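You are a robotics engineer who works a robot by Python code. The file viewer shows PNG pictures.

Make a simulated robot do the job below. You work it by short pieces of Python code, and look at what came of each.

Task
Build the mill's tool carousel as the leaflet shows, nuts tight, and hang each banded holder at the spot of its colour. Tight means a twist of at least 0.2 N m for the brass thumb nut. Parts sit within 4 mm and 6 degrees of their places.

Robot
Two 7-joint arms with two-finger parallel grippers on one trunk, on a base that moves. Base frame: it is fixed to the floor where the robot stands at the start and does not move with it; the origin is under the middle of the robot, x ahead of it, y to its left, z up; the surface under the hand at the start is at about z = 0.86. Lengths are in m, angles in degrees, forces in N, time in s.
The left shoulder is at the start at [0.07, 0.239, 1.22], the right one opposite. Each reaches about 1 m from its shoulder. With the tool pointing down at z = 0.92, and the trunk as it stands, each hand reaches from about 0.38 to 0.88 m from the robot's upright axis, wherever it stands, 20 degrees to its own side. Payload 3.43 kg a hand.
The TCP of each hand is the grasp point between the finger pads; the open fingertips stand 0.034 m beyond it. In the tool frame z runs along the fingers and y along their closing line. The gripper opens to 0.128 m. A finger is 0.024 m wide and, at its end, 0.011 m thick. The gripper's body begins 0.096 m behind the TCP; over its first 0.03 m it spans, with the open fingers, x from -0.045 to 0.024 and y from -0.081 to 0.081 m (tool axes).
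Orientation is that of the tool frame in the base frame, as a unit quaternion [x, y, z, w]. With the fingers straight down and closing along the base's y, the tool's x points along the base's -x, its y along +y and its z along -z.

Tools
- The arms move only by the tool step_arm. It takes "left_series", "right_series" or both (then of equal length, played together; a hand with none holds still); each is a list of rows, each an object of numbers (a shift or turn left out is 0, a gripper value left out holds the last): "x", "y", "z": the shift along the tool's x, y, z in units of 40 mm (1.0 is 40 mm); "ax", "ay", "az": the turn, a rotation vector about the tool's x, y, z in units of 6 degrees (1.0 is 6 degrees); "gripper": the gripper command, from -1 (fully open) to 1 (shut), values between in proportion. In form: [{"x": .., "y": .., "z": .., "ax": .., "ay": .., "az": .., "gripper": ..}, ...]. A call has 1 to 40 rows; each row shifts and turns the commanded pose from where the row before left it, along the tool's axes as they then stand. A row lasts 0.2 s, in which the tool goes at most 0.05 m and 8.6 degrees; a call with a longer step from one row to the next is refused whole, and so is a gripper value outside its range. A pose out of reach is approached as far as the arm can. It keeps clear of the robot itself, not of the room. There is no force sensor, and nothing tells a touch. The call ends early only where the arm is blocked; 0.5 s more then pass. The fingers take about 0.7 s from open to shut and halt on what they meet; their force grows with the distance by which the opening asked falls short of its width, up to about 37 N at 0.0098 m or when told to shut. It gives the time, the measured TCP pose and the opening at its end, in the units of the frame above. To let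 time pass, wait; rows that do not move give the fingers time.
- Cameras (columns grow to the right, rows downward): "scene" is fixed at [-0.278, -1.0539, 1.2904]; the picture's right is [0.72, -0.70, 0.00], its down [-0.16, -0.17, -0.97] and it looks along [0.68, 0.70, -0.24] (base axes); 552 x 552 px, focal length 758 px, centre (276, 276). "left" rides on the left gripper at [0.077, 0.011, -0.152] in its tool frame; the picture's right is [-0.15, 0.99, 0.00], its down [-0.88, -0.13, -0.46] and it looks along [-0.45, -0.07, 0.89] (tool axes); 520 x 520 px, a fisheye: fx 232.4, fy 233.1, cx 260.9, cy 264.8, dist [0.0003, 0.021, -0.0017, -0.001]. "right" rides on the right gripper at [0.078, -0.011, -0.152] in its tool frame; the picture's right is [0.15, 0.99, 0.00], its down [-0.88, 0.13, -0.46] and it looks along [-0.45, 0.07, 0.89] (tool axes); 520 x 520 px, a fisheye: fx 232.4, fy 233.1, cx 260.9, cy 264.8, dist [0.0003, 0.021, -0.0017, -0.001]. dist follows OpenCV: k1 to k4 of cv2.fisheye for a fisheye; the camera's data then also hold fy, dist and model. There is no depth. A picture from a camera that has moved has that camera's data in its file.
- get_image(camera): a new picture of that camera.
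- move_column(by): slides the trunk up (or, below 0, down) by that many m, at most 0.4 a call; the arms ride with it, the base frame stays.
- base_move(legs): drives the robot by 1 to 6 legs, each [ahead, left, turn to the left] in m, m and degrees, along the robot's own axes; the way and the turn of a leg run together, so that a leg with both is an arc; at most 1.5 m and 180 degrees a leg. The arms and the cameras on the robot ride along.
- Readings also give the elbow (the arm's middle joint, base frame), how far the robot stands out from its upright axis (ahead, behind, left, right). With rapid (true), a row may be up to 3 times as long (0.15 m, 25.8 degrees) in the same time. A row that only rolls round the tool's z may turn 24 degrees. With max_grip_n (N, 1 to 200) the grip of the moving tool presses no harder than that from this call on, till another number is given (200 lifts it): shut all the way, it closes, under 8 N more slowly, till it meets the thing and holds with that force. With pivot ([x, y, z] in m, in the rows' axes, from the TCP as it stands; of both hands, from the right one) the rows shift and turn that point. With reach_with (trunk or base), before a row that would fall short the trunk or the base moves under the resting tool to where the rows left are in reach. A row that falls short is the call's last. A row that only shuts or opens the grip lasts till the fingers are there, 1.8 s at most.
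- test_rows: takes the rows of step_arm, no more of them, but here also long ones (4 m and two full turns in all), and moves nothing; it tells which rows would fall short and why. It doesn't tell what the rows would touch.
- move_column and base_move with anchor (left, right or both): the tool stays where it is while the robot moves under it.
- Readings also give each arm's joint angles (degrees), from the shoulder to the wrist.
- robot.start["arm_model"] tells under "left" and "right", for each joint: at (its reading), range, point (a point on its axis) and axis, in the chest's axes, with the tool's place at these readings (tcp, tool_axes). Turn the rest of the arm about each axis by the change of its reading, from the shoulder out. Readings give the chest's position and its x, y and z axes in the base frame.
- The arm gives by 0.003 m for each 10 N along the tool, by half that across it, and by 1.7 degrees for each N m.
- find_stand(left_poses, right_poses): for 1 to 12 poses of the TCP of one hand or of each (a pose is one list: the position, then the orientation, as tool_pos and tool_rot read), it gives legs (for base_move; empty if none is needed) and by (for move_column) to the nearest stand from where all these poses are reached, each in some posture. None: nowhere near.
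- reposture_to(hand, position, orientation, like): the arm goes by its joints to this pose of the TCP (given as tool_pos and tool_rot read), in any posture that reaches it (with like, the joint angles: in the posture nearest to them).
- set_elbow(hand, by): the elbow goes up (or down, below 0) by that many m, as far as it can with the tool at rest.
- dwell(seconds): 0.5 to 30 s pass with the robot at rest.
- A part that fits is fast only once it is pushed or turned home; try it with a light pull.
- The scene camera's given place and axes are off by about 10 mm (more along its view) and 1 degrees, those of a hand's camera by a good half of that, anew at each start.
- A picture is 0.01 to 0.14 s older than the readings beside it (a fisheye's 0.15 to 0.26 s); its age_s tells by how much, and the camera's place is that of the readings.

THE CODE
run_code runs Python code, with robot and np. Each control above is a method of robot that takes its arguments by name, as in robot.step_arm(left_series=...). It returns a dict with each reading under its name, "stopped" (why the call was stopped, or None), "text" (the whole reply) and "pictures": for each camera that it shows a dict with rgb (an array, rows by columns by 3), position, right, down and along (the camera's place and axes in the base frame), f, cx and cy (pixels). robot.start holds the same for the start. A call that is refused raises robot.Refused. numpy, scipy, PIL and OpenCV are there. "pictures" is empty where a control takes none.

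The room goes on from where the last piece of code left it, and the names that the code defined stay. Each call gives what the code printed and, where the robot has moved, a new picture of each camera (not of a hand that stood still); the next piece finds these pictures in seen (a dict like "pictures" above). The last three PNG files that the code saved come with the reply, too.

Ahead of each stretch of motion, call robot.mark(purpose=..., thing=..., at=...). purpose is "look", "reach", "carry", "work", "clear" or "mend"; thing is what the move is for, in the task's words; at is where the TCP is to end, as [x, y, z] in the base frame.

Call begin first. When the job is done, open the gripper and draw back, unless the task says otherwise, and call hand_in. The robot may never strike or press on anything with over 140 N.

Request:
begin()

```text
The code runs in /workdir/runs/start0.
clock: 0.0
left_tool_pos: [0.5191, 0.0552, 1.2273]
left_tool_rot: [-0.002, 1.0, 0.0, -0.001]
left_gripper_width: 0.1279
left_joint angles: [108.6, 22.2, -75.5, 101.4, -68.2, 106.7, -95.2]
left_elbow: [0.4538, 0.3724, 1.3589]
right_tool_pos: [0.4395, -0.2839, 1.2701]
right_tool_rot: [-0.001, 1.0, 0.0, -0.001]
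right_gripper_width: 0.1282
right_joint angles: [115.0, 52.4, -71.9, 116.1, -57.0, 115.1, -106.2]
right_elbow: [0.3239, -0.5587, 1.3512]
trunk travel left (down, up): [-0.7, 0.24]
robot x, y, heading: [0.0009, -0.0043, 0.1]
stands out: [0.569, 0.299, 0.442, 0.64]
chest position: [0.006, -0.0013, 1.2195]
chest axes: [[1.0, 0.0, -0.0039], [0.0, 1.0, 0.0009], [0.0039, -0.0009, 1.0]]
at 0 s; pictures: scene, right, left
```

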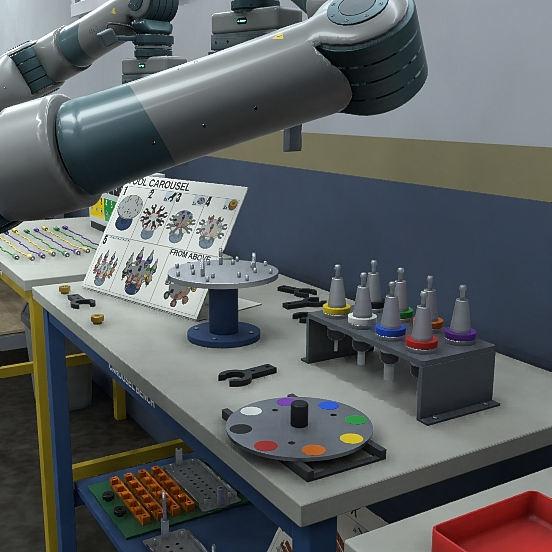

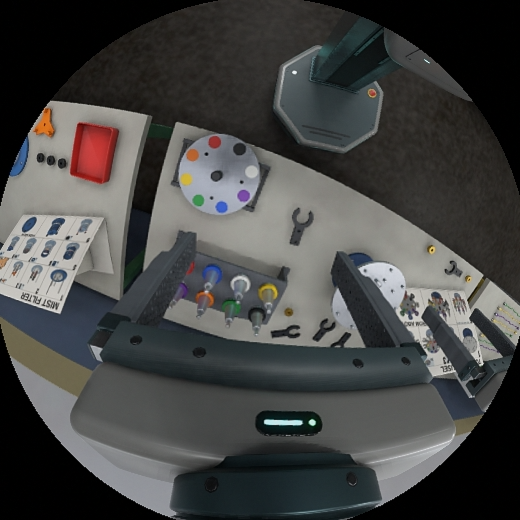

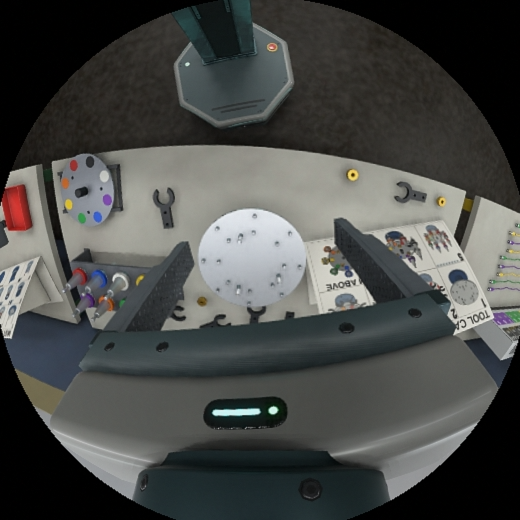

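```python
from PIL import Image
import cv2, json
S=robot.start
print(S.keys())
for k,p in S['pictures'].items():
    print(k,{a:(b if a!='rgb' else b.shape) for a,b in p.items()})
print(S['arm_model'])
def crop(p,box,s,name):
    im=Image.fromarray(p['rgb'] if isinstance(p,dict) else p).crop(box)
    im=im.resize((int(im.width*s),int(im.height*s)),Image.BICUBIC); im.save(name)
crop(S['pictures']['scene'],(70,160,290,360),5,'a.png')
crop(S['pictures']['scene'],(200,240,510,490),4,'b.png')
crop(S['pictures']['left'],(140,150,510,350),3.5,'c.png')
```

```text
dict_keys(['stopped', 'text', 'clock', 'left_tool_pos', 'left_tool_rot', 'left_gripper_width', 'left_joint angles', 'left_elbow', 'right_tool_pos', 'right_tool_rot', 'right_gripper_width', 'right_joint angles', 'right_elbow', 'trunk travel left (down, up)', 'robot x, y, heading', 'stands out', 'chest position', 'chest axes', 'pictures', 'arm_model'])
scene {'position': array([-0.278 , -1.0539,  1.2904]), 'right': array([ 0.7182, -0.6959,  0.    ]), 'down': array([-0.164 , -0.1692, -0.9718]), 'along': array([ 0.6763,  0.6979, -0.2356]), 'f': 758.3, 'cx': 276.0, 'cy': 276.0, 'age_s': 0.139, 'rgb': (552, 552, 3)}
right {'position': array([ 0.3611, -0.2949,  1.4226]), 'right': array([-0.146 ,  0.9892,  0.0019]), 'down': array([0.8812, 0.1292, 0.4546]), 'along': array([ 0.4495,  0.068 , -0.8906]), 'f': 232.4, 'cx': 260.9, 'cy': 264.8, 'fy': 233.1, 'dist': array([ 0.0003,  0.021 , -0.0017, -0.001 ]), 'model': 'fisheye', 'age_s': 0.203, 'rgb': (520, 520, 3)}
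left {'position': array([0.4406, 0.0669, 1.3814]), 'right': array([0.1437, 0.9896, 0.    ]), 'down': array([ 0.8811, -0.1279,  0.4554]), 'along': array([ 0.4507, -0.0654, -0.8903]), 'f': 232.4, 'cx': 260.9, 'cy': 264.8, 'fy': 233.1, 'dist': array([ 0.0003,  0.021 , -0.0017, -0.001 ]), 'model': 'fisheye', 'age_s': 0.235, 'rgb': (520, 520, 3)}
{'left': {'at': [108.59, 22.17, -75.49, 101.41, -68.15, 106.74, -95.22], 'range': [[-66.0, 170.0], [-23.0, 147.0], [-147.0, 147.0], [2.0, 144.0], [-164.0, 164.0], [-115.0, 115.0], [-172.0, 172.0]], 'point': [[0.0652, 0.1644, 0.0005], [0.0652, 0.2406, 0.0004], [0.1779, 0.2891, 0.0387], [0.4494, 0.3731, 0.1398], [0.4885, 0.2768, 0.1829], [0.5082, 0.0586, 0.2492], [0.5086, 0.0585, 0.1942]], 'axis': [[0.0, -1.0, 0.0009], [-0.3225, 0.0009, 0.9466], [-0.8766, -0.3777, -0.2983], [0.4017, -0.2329, -0.8856], [-0.0864, 0.9532, -0.2898], [0.9957, 0.0924, 0.0071], [-0.0073, 0.0011, 1.0]], 'slides': [False, False, False, False, False, False, False], 'tcp': [0.51, 0.0583, 0.0132], 'tool_axes': [[-1.0, -0.0015, -0.0073], [-0.0015, 1.0, -0.0012], [0.0073, -0.0011, -1.0]]}, 'right': {'at': [115.01, 52.42, -71.89, 116.11, -56.97, 115.13, -106.21], 'range': [[-66.0, 170.0], [-23.0, 147.0], [-147.0, 147.0], [2.0, 144.0], [-164.0, 164.0], [-115.0, 115.0], [-172.0, 172.0]], 'point': [[0.0652, -0.1621, 0.0008], [0.0652, -0.2383, 0.0008], [0.1361, -0.3401, 0.0343], [0.3195, -0.5588, 0.1322], [0.3705, -0.48, 0.1943], [0.4277, -0.2809, 0.2917], [0.4281, -0.281, 0.2367]], 'axis': [[0.0, -1.0, 0.0009], [0.4263, -0.0009, -0.9046], [0.5516, -0.7923, 0.2607], [-0.628, -0.1888, 0.7549], [0.2501, 0.8697, 0.4256], [-0.9602, 0.2794, -0.0067], [0.0068, -0.0009, -1.0]], 'slides': [False, False, False, False, False, False, False], 'tcp': [0.4293, -0.2811, 0.0557], 'tool_axes':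 [[-1.0, 0.0002, -0.0068], [0.0002, 1.0, -0.0009], [0.0068, -0.0009, -1.0]]}}
at 0 s; pictures: a.png, b.png, c.png
```

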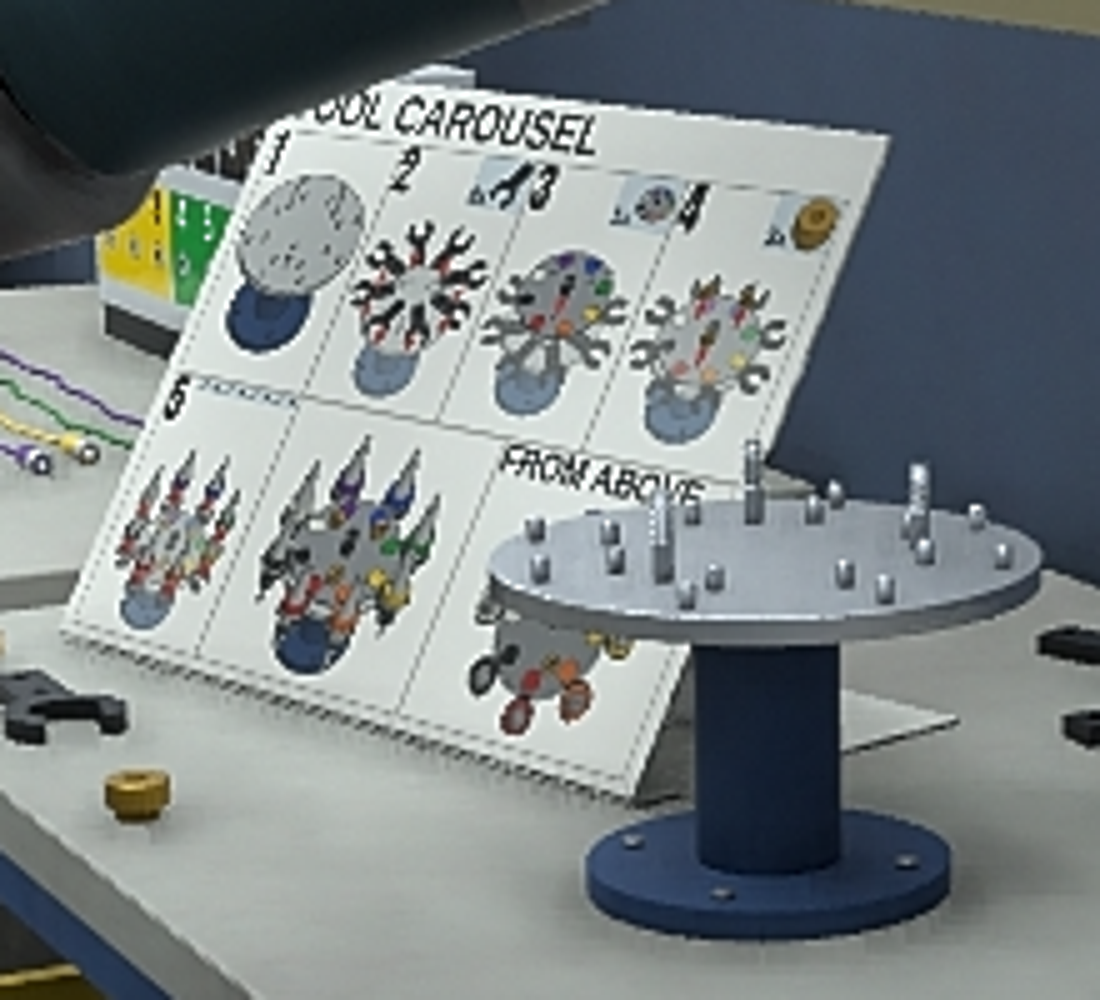

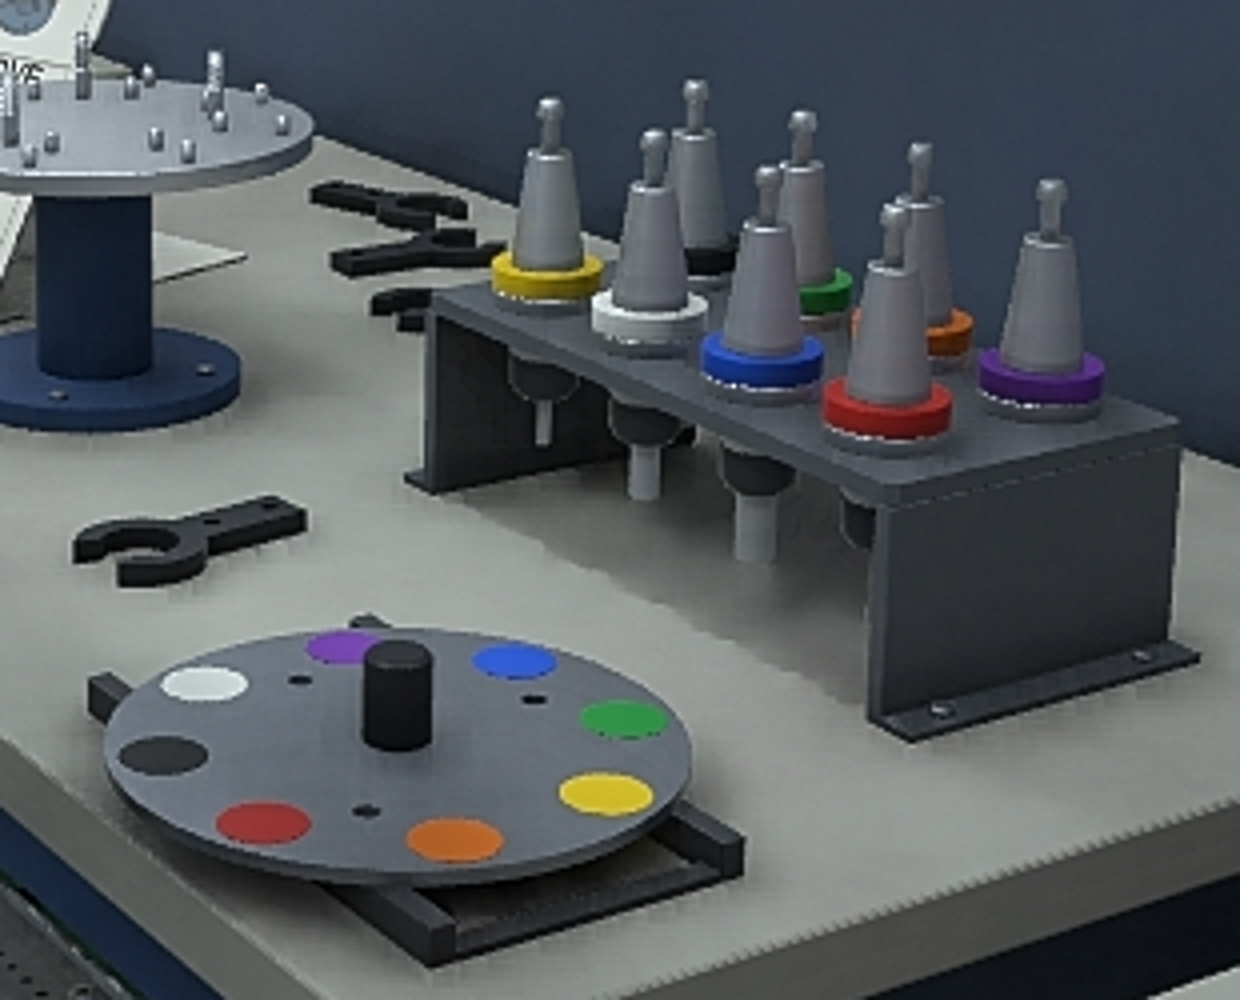

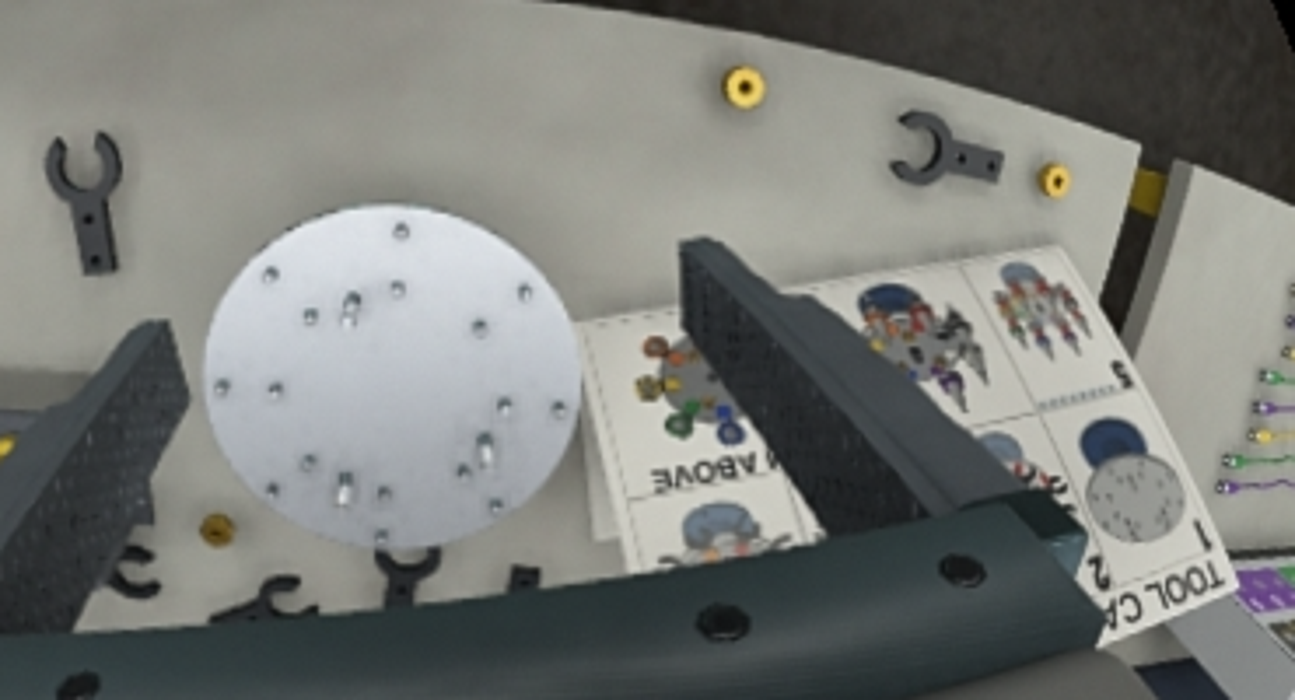

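```python
from scipy.spatial.transform import Rotation as Rot
from PIL import ImageDraw
def camR(p):
    R=np.stack([p['right'],p['down'],p['along']],1)
    u,s,vt=np.linalg.svd(R); return u@vt
def proj(p,X):
    X=np.asarray(X,float); sh=X.shape[:-1]; X=X.reshape(-1,3)
    c=(X-p['position'])@camR(p)
    if p.get('model')=='fisheye':
        r=np.hypot(c[:,0],c[:,1]); th=np.arctan2(r,c[:,2]); k=p['dist']
        td=th*(1+k[0]*th**2+k[1]*th**4+k[2]*th**6+k[3]*th**8)
        s=td/np.maximum(r,1e-12)
        uv=np.stack([p['f']*c[:,0]*s+p['cx'],p['fy']*c[:,1]*s+p['cy']],1)
    else:
        uv=np.stack([p['f']*c[:,0]/c[:,2]+p['cx'],p['f']*c[:,1]/c[:,2]+p['cy']],1)
    return uv.reshape(sh+(2,))
def ray(p,uv):
    uv=np.asarray(uv,float); sh=uv.shape[:-1]; uv=uv.reshape(-1,2)
    if p.get('model')=='fisheye':
        x=(uv[:,0]-p['cx'])/p['f']; y=(uv[:,1]-p['cy'])/p['fy']; td=np.hypot(x,y); th=td.copy(); k=p['dist']
        for i in range(10):
            f=th*(1+k[0]*th**2+k[1]*th**4+k[2]*th**6+k[3]*th**8)-td
            th-=f/(1+3*k[0]*th**2+5*k[1]*th**4+7*k[2]*th**6+9*k[3]*th**8)
        s=np.sin(th)/np.maximum(td,1e-12); c=np.stack([x*s,y*s,np.cos(th)],1)
    else:
        c=np.stack([(uv[:,0]-p['cx'])/p['f'],(uv[:,1]-p['cy'])/p['f'],np.ones(len(uv))],1); c/=np.linalg.norm(c,axis=1)[:,None]
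    return (c@camR(p).T).reshape(sh+(3,))
def onz(p,uv,z):
    d=ray(p,uv); t=(z-p['position'][2])/d[...,2]
    return p['position']+d*t[...,None]
def tri(obs):
    A=np.zeros((3,3)); b=np.zeros(3)
    for p,uv in obs:
        d=ray(p,uv); M=np.eye(3)-np.outer(d,d); A+=M; b+=M@p['position']
    X=np.linalg.solve(A,b)
    return X,[np.round(proj(p,X)-uv,1) for p,uv in obs]
def ortho(p,xr,yr,z,res,name=None,grid=0.05):
    # picture: up = +x, left = +y
    xs=np.arange(xr[1],xr[0],-res); ys=np.arange(yr[1],yr[0],-res)
    Xg,Yg=np.meshgrid(xs,ys,indexing='ij')
    uv=proj(p,np.stack([Xg,Yg,np.full_like(Xg,z)],-1)).astype(np.float32)
    im=cv2.remap(p['rgb'],uv[...,0],uv[...,1],cv2.INTER_CUBIC)
    if name:
        I=Image.fromarray(im); d=ImageDraw.Draw(I)
        if grid:
            for x in np.arange(np.ceil(xr[0]/grid)*grid,xr[1],grid):
                r=(xr[1]-x)/res; d.line([(0,r),(12,r)],fill=(255,0,0)); d.text((14,r-5),'%.3f'%x,fill=(255,0,0))
                for y in np.arange(np.ceil(yr[0]/grid)*grid,yr[1],grid):
                    c=(yr[1]-y)/res; d.line([(c-3,r),(c+3,r)],fill=(255,0,0)); d.line([(c,r-3),(c,r+3)],fill=(255,0,0))
            for y in np.arange(np.ceil(yr[0]/grid)*grid,yr[1],grid):
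                c=(yr[1]-y)/res; d.line([(c,0),(c,12)],fill=(255,0,0)); d.text((c-12,14),'%.3f'%y,fill=(255,0,0))
        I.save(name)
    return im
P0=S['pictures']
ortho(P0['left'],(0.25,0.95),(-0.6,0.75),0.86,0.001,'a.png',0.1)
ortho(P0['right'],(0.25,0.95),(-0.6,0.75),0.86,0.001,'b.png',0.1)
ortho(P0['scene'],(0.25,0.95),(-0.6,0.75),0.86,0.001,'c.png',0.1)
```

```text
at 0 s; pictures: a.png, b.png, c.png
```

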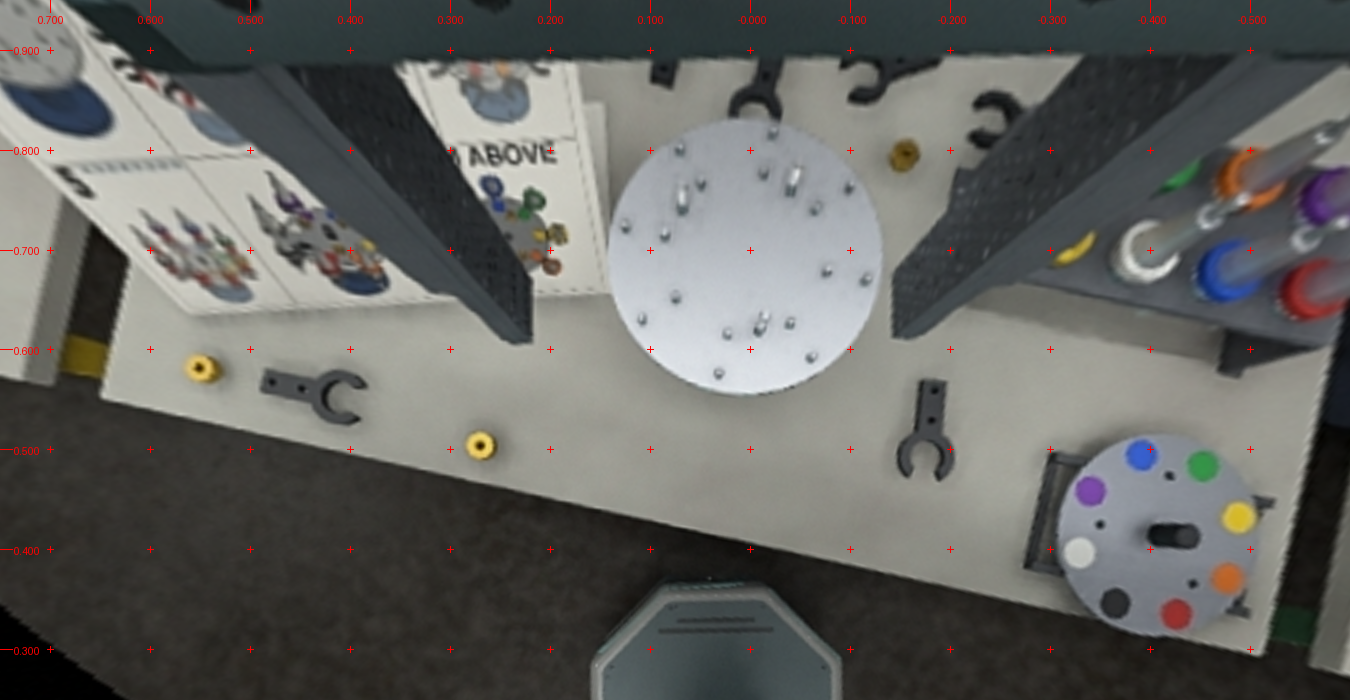

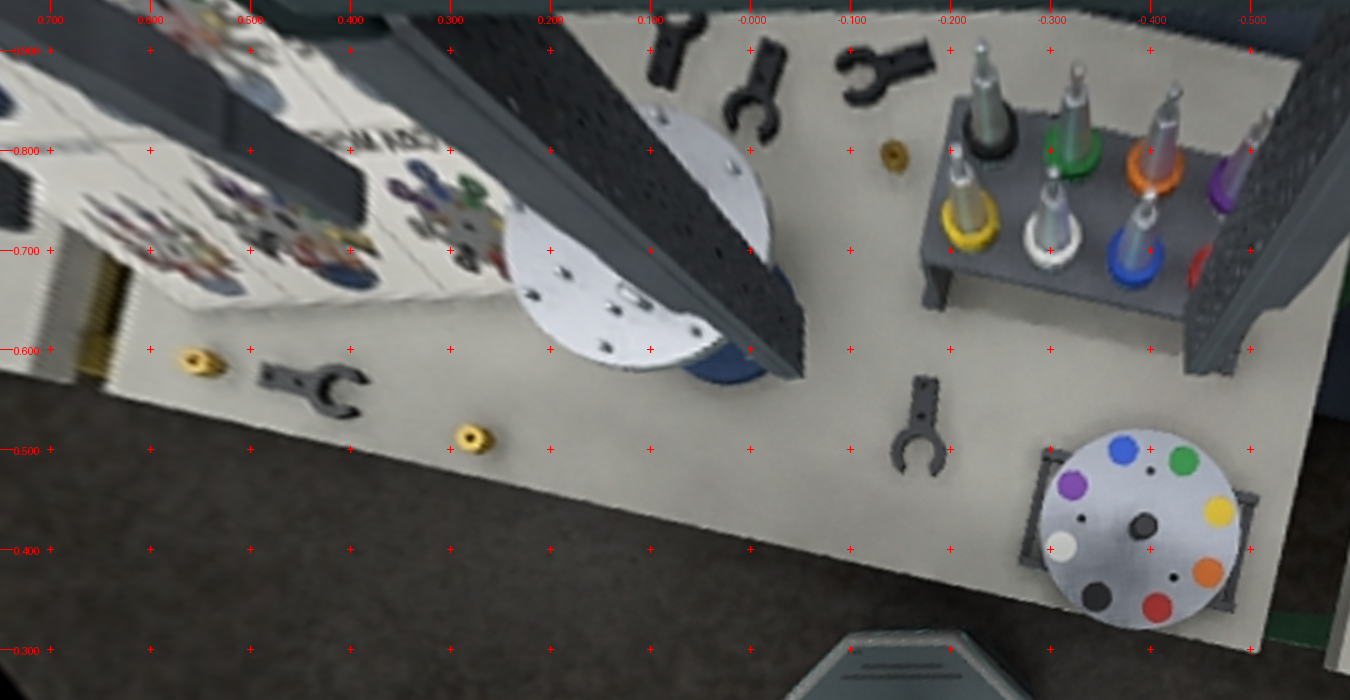

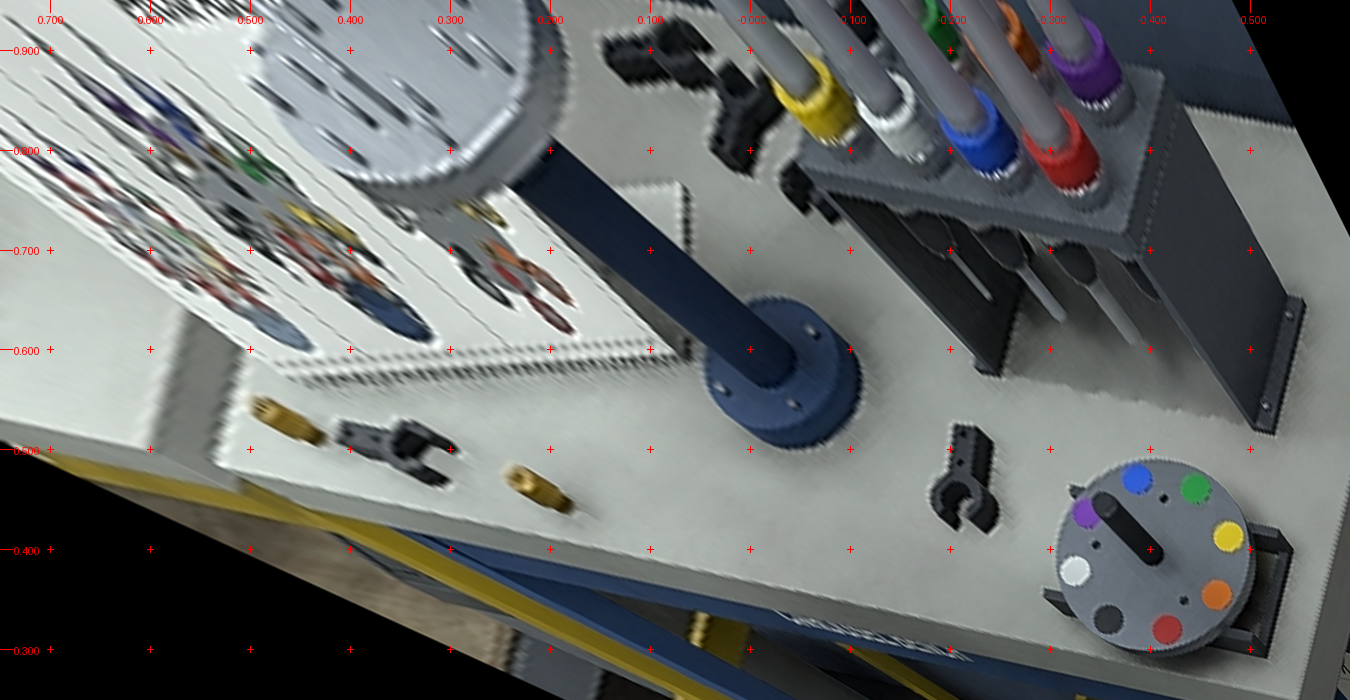

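```python
import time
def snap(cam,n=4):
    ps=[robot.get_image(camera=cam) for i in range(n)]
    p=dict(ps[-1]['pictures'][cam])
    p['rgb']=np.clip(np.mean([q['pictures'][cam]['rgb'].astype(float) for q in ps],0)+0.5,0,255).astype(np.uint8)
    p['reading']={k:v for k,v in ps[-1].items() if k not in('pictures',)}
    return p
t=time.time()
A0={c:snap(c,6) for c in ('scene','left','right')}
print(time.time()-t)
print(A0['left']['reading'])
def cropg(p,box,s,name,step=10,pts=None):
    im=Image.fromarray(p['rgb'] if isinstance(p,dict) else p).crop(box)
    im=im.resize((int(im.width*s),int(im.height*s)),Image.BICUBIC); d=ImageDraw.Draw(im)
    if step:
        for u in range(int(np.ceil(box[0]/step)*step),box[2],step):
            c=(u-box[0]+0.5)*s; d.line([(c,0),(c,6)],fill=(255,0,0)); d.text((c-8,7),str(u),fill=(255,0,0))
        for v in range(int(np.ceil(box[1]/step)*step),box[3],step):
            r=(v-box[1]+0.5)*s; d.line([(0,r),(6,r)],fill=(255,0,0)); d.text((8,r-5),str(v),fill=(255,0,0))
    if pts is not None:
        for u,v in np.reshape(pts,(-1,2)):
            c=(u-box[0]+0.5)*s; r=(v-box[1]+0.5)*s; d.ellipse([c-1.5,r-1.5,c+1.5,r+1.5],fill=(255,0,255))
    im.save(name)
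cropg(A0['scene'],(80,170,255,325),7,'a.png')
cropg(A0['left'],(300,205,500,345),6,'b.png')
cropg(A0['right'],(160,215,430,365),5,'c.png')
```

```text
14.917251348495483
{'stopped': None, 'text': 'taken', 'taken': ''}
at 0 s; pictures: a.png, b.png, c.png
```

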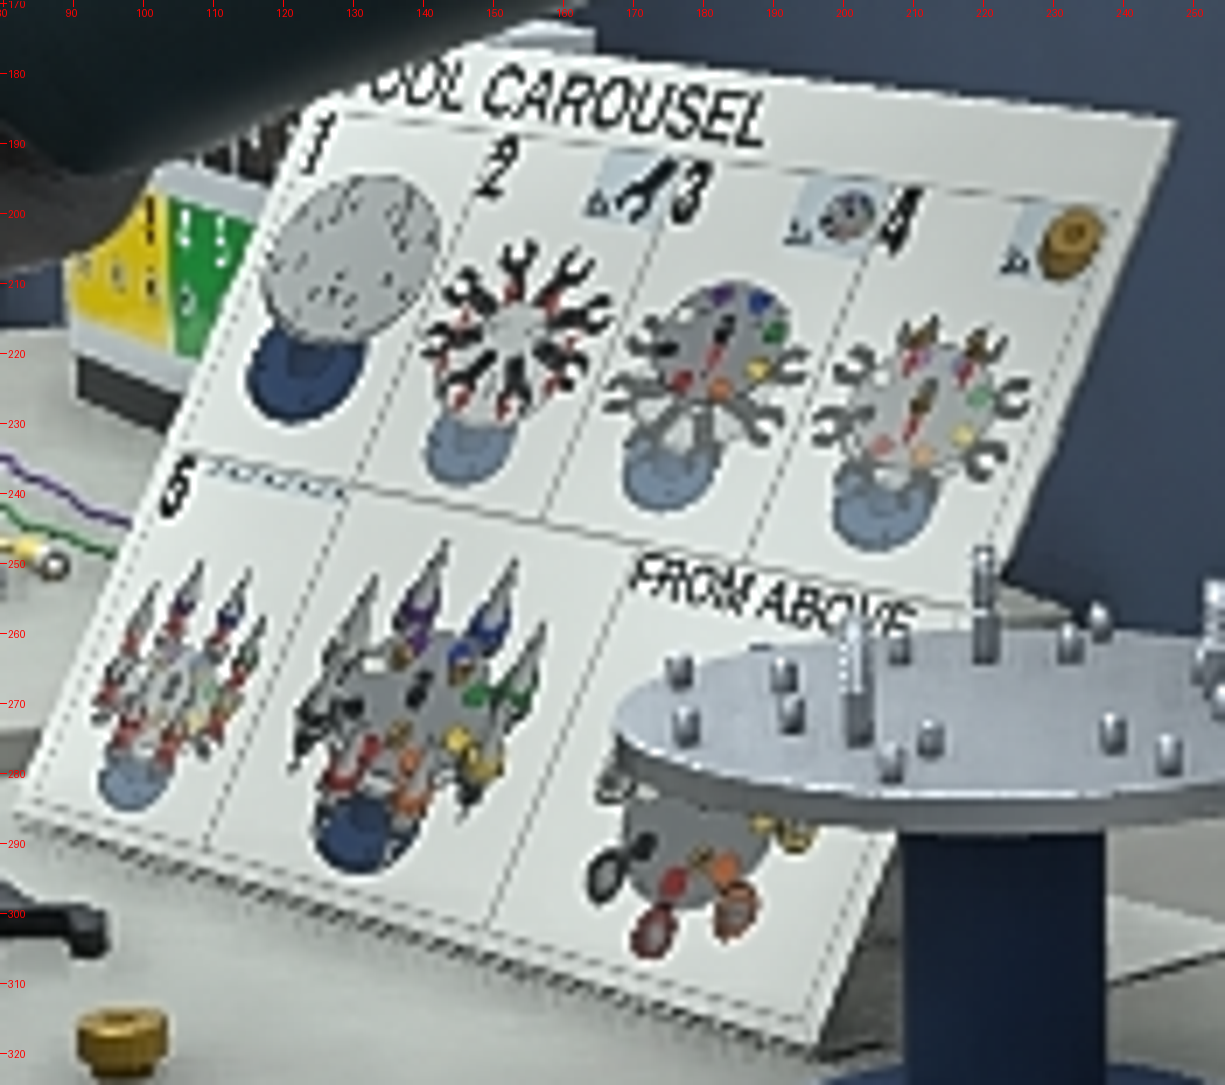

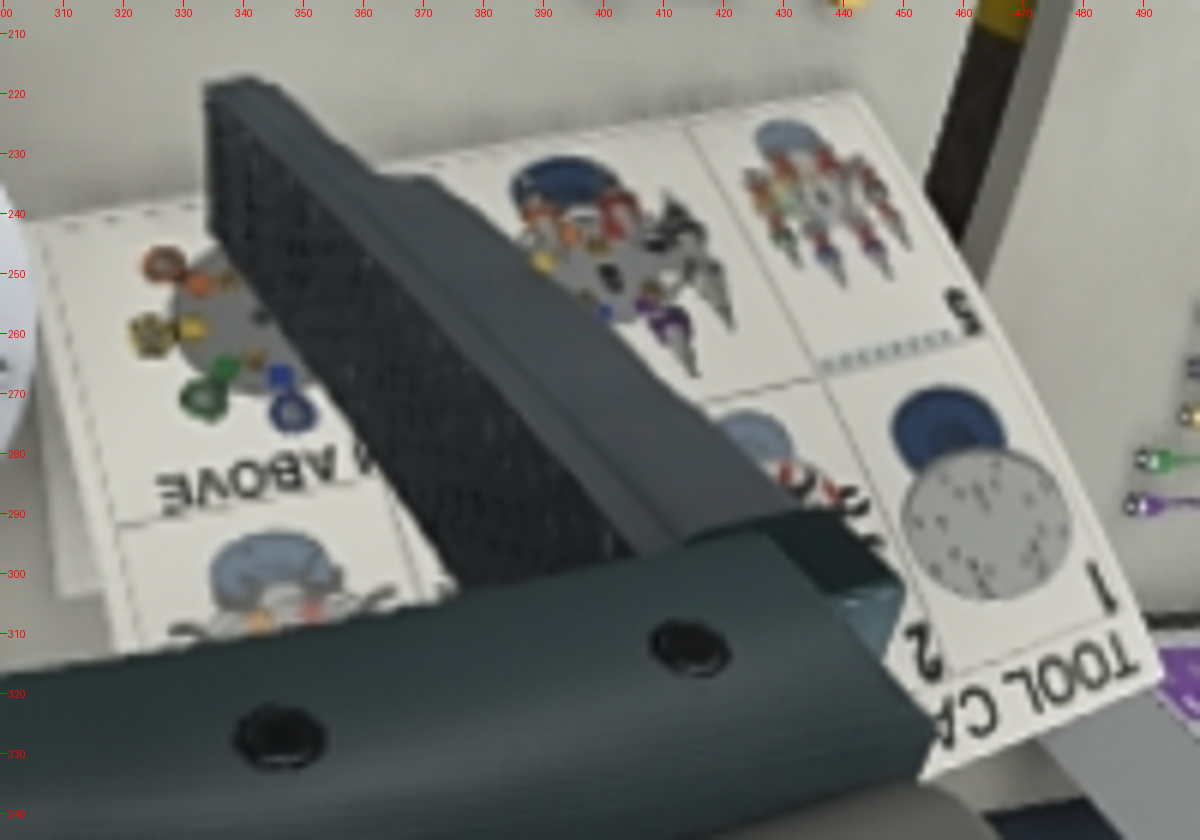

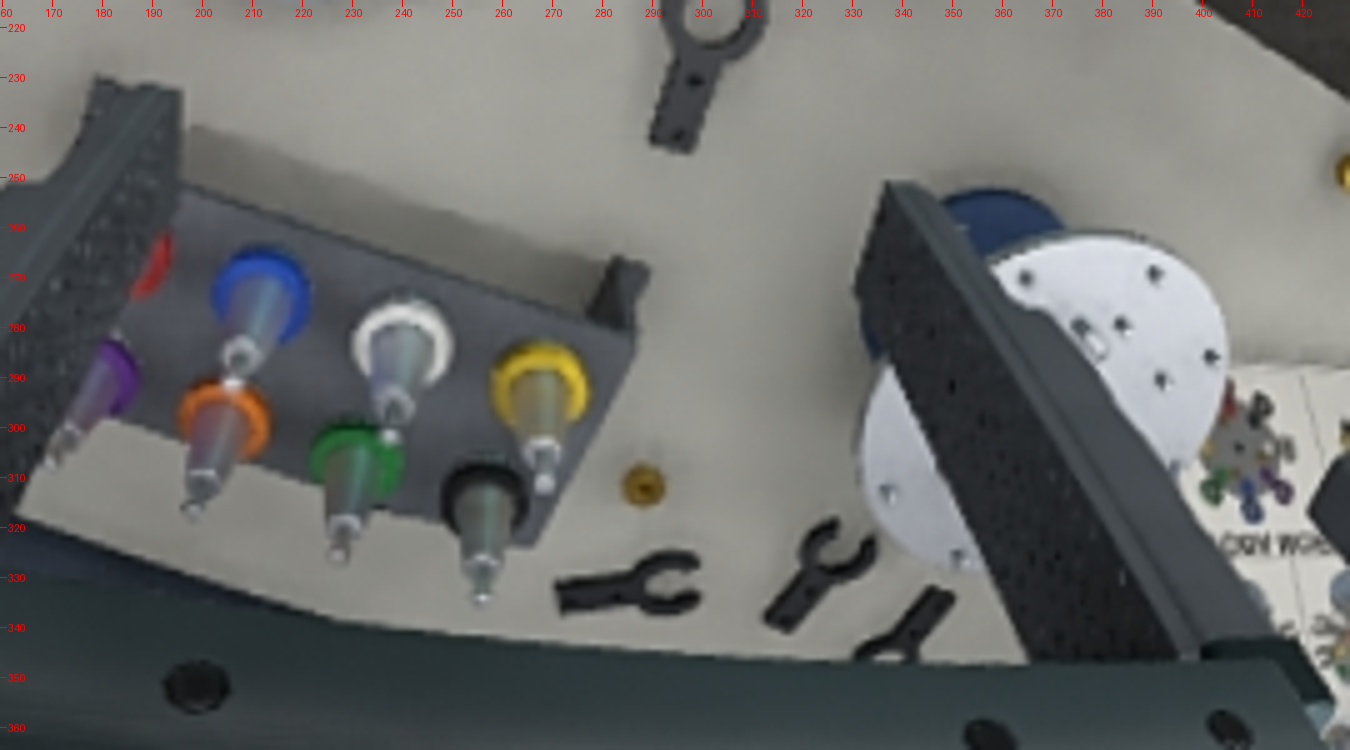

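```python
cropg(A0['left'],(190,200,315,315),9,'a.png',5)
cropg(A0['scene'],(160,240,290,355),9,'b.png',5)
cropg(A0['scene'],(210,355,395,485),7,'c.png',5)
```

```text
at 0 s; pictures: a.png, b.png, c.png
```

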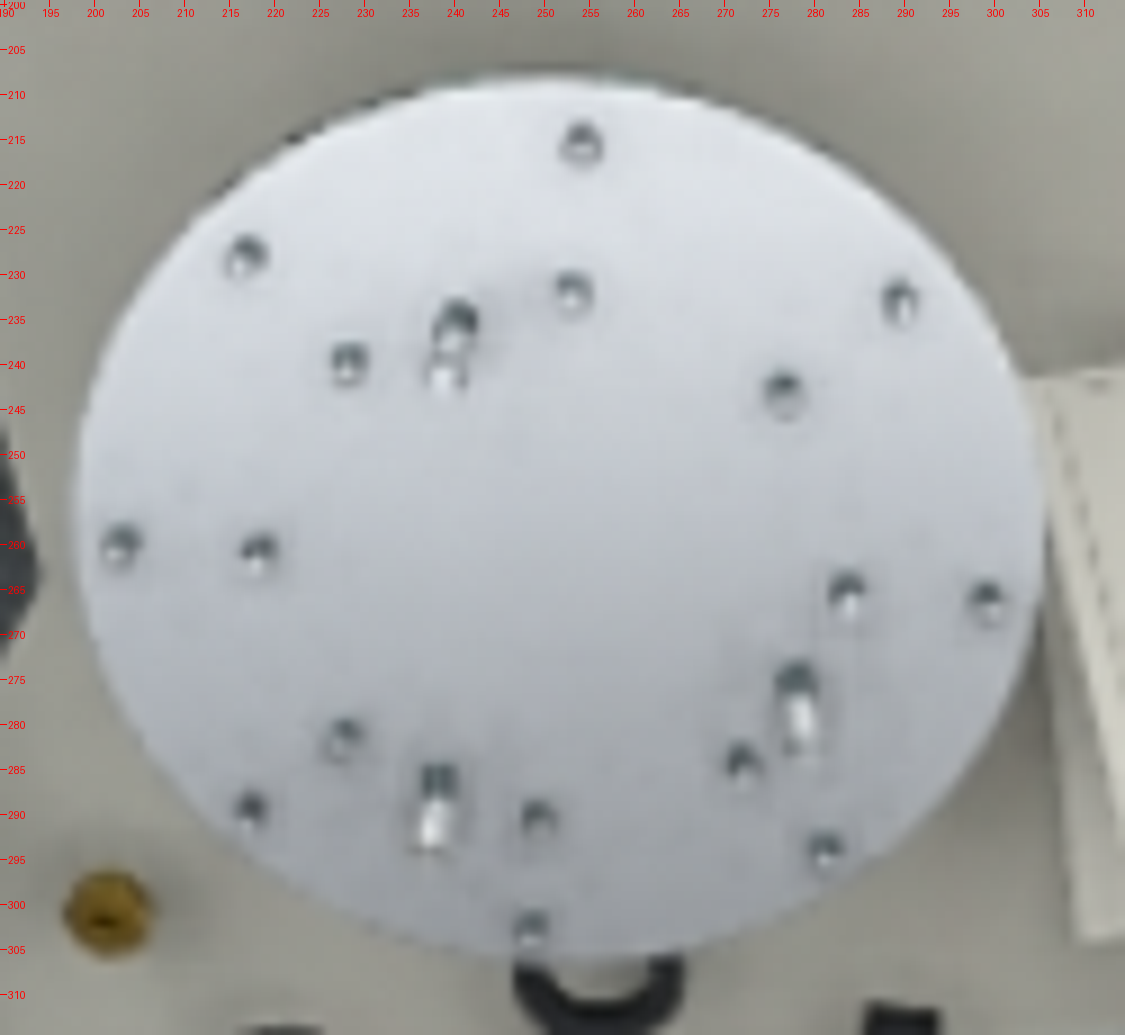

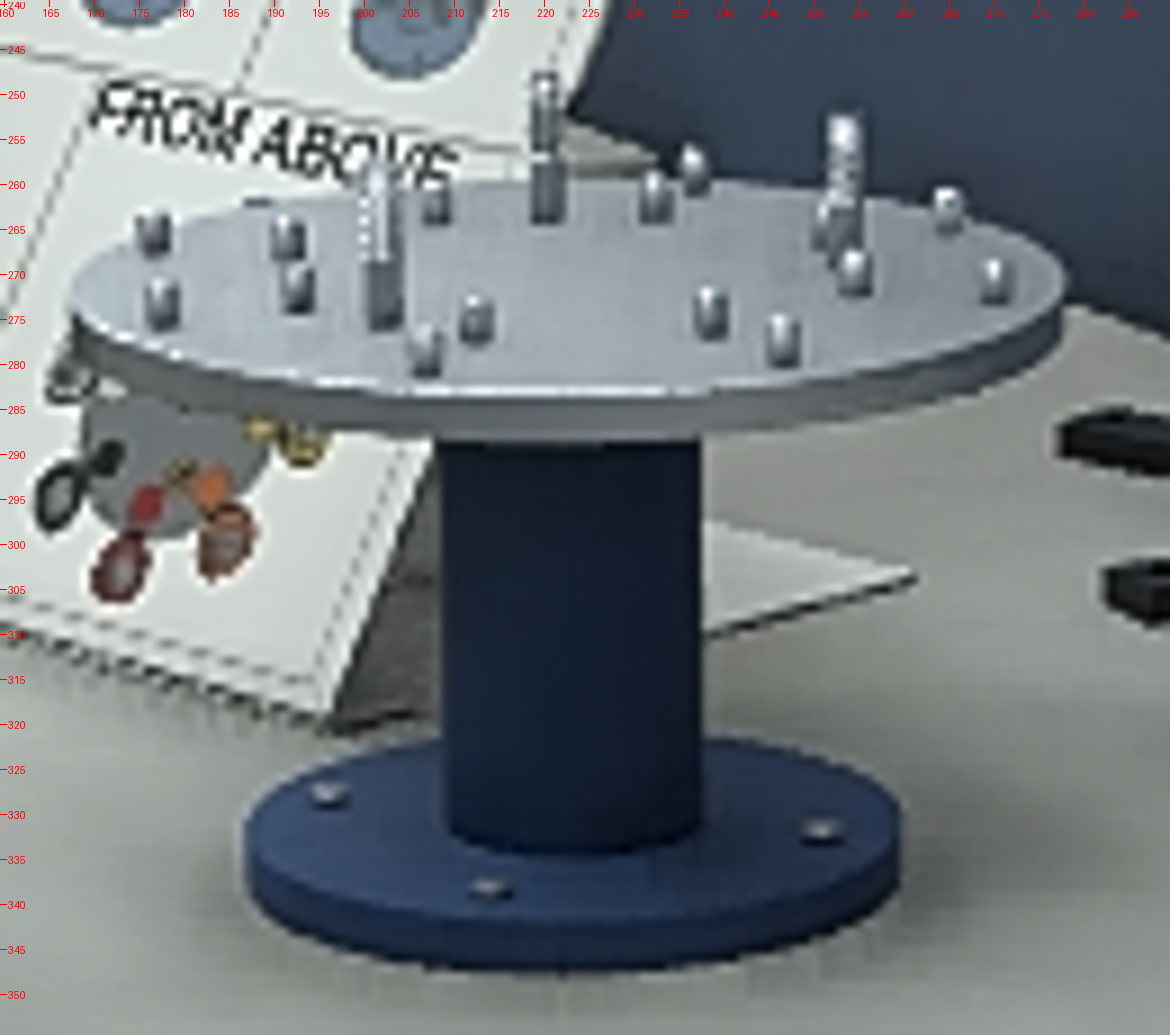

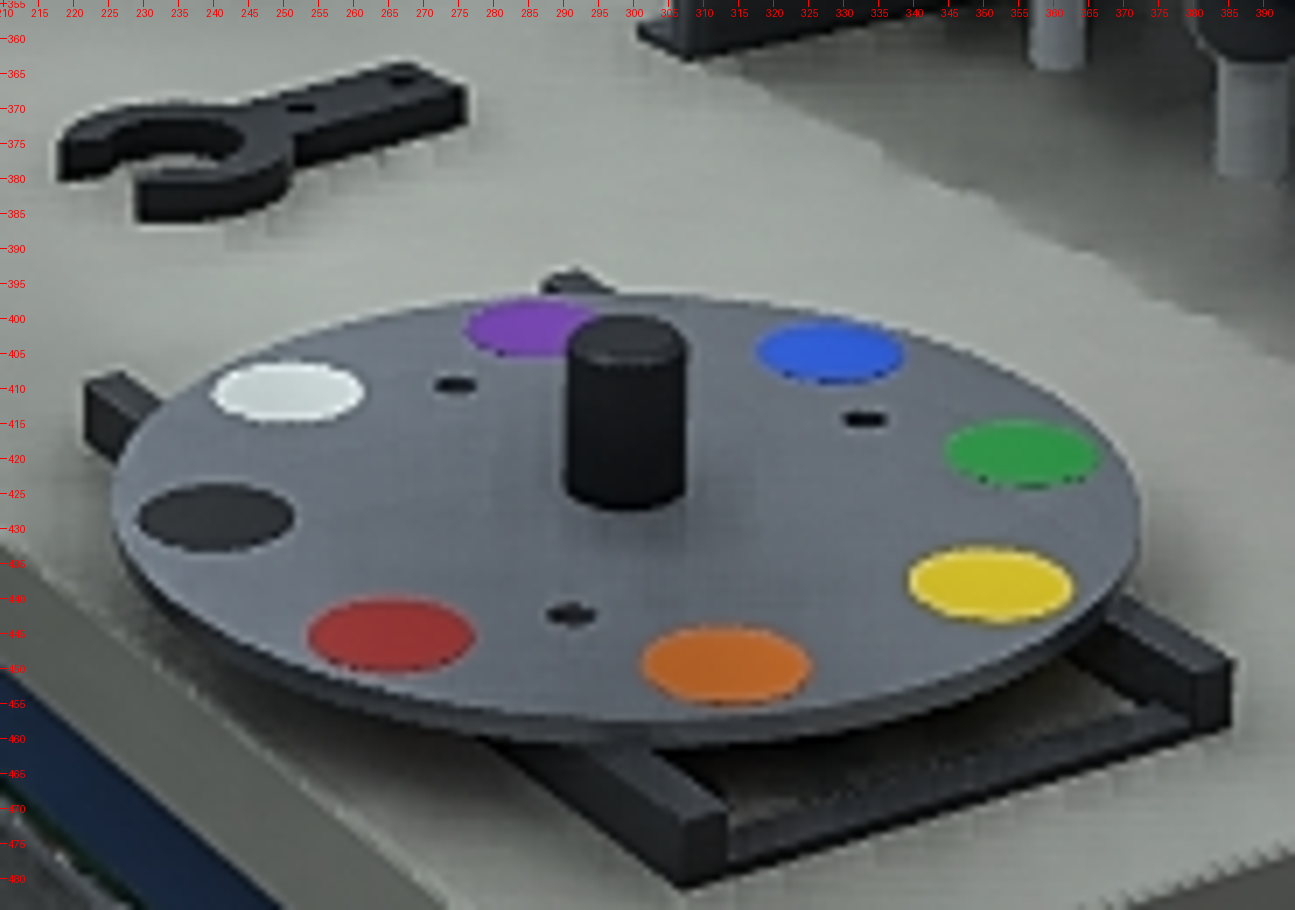

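```python
cropg(A0['left'],(45,145,190,240),8,'a.png',5)
cropg(A0['right'],(165,115,325,255),7,'b.png',5)
cropg(A0['scene'],(295,250,510,430),6,'c.png',5)
```

```text
at 0 s; pictures: a.png, b.png, c.png
```

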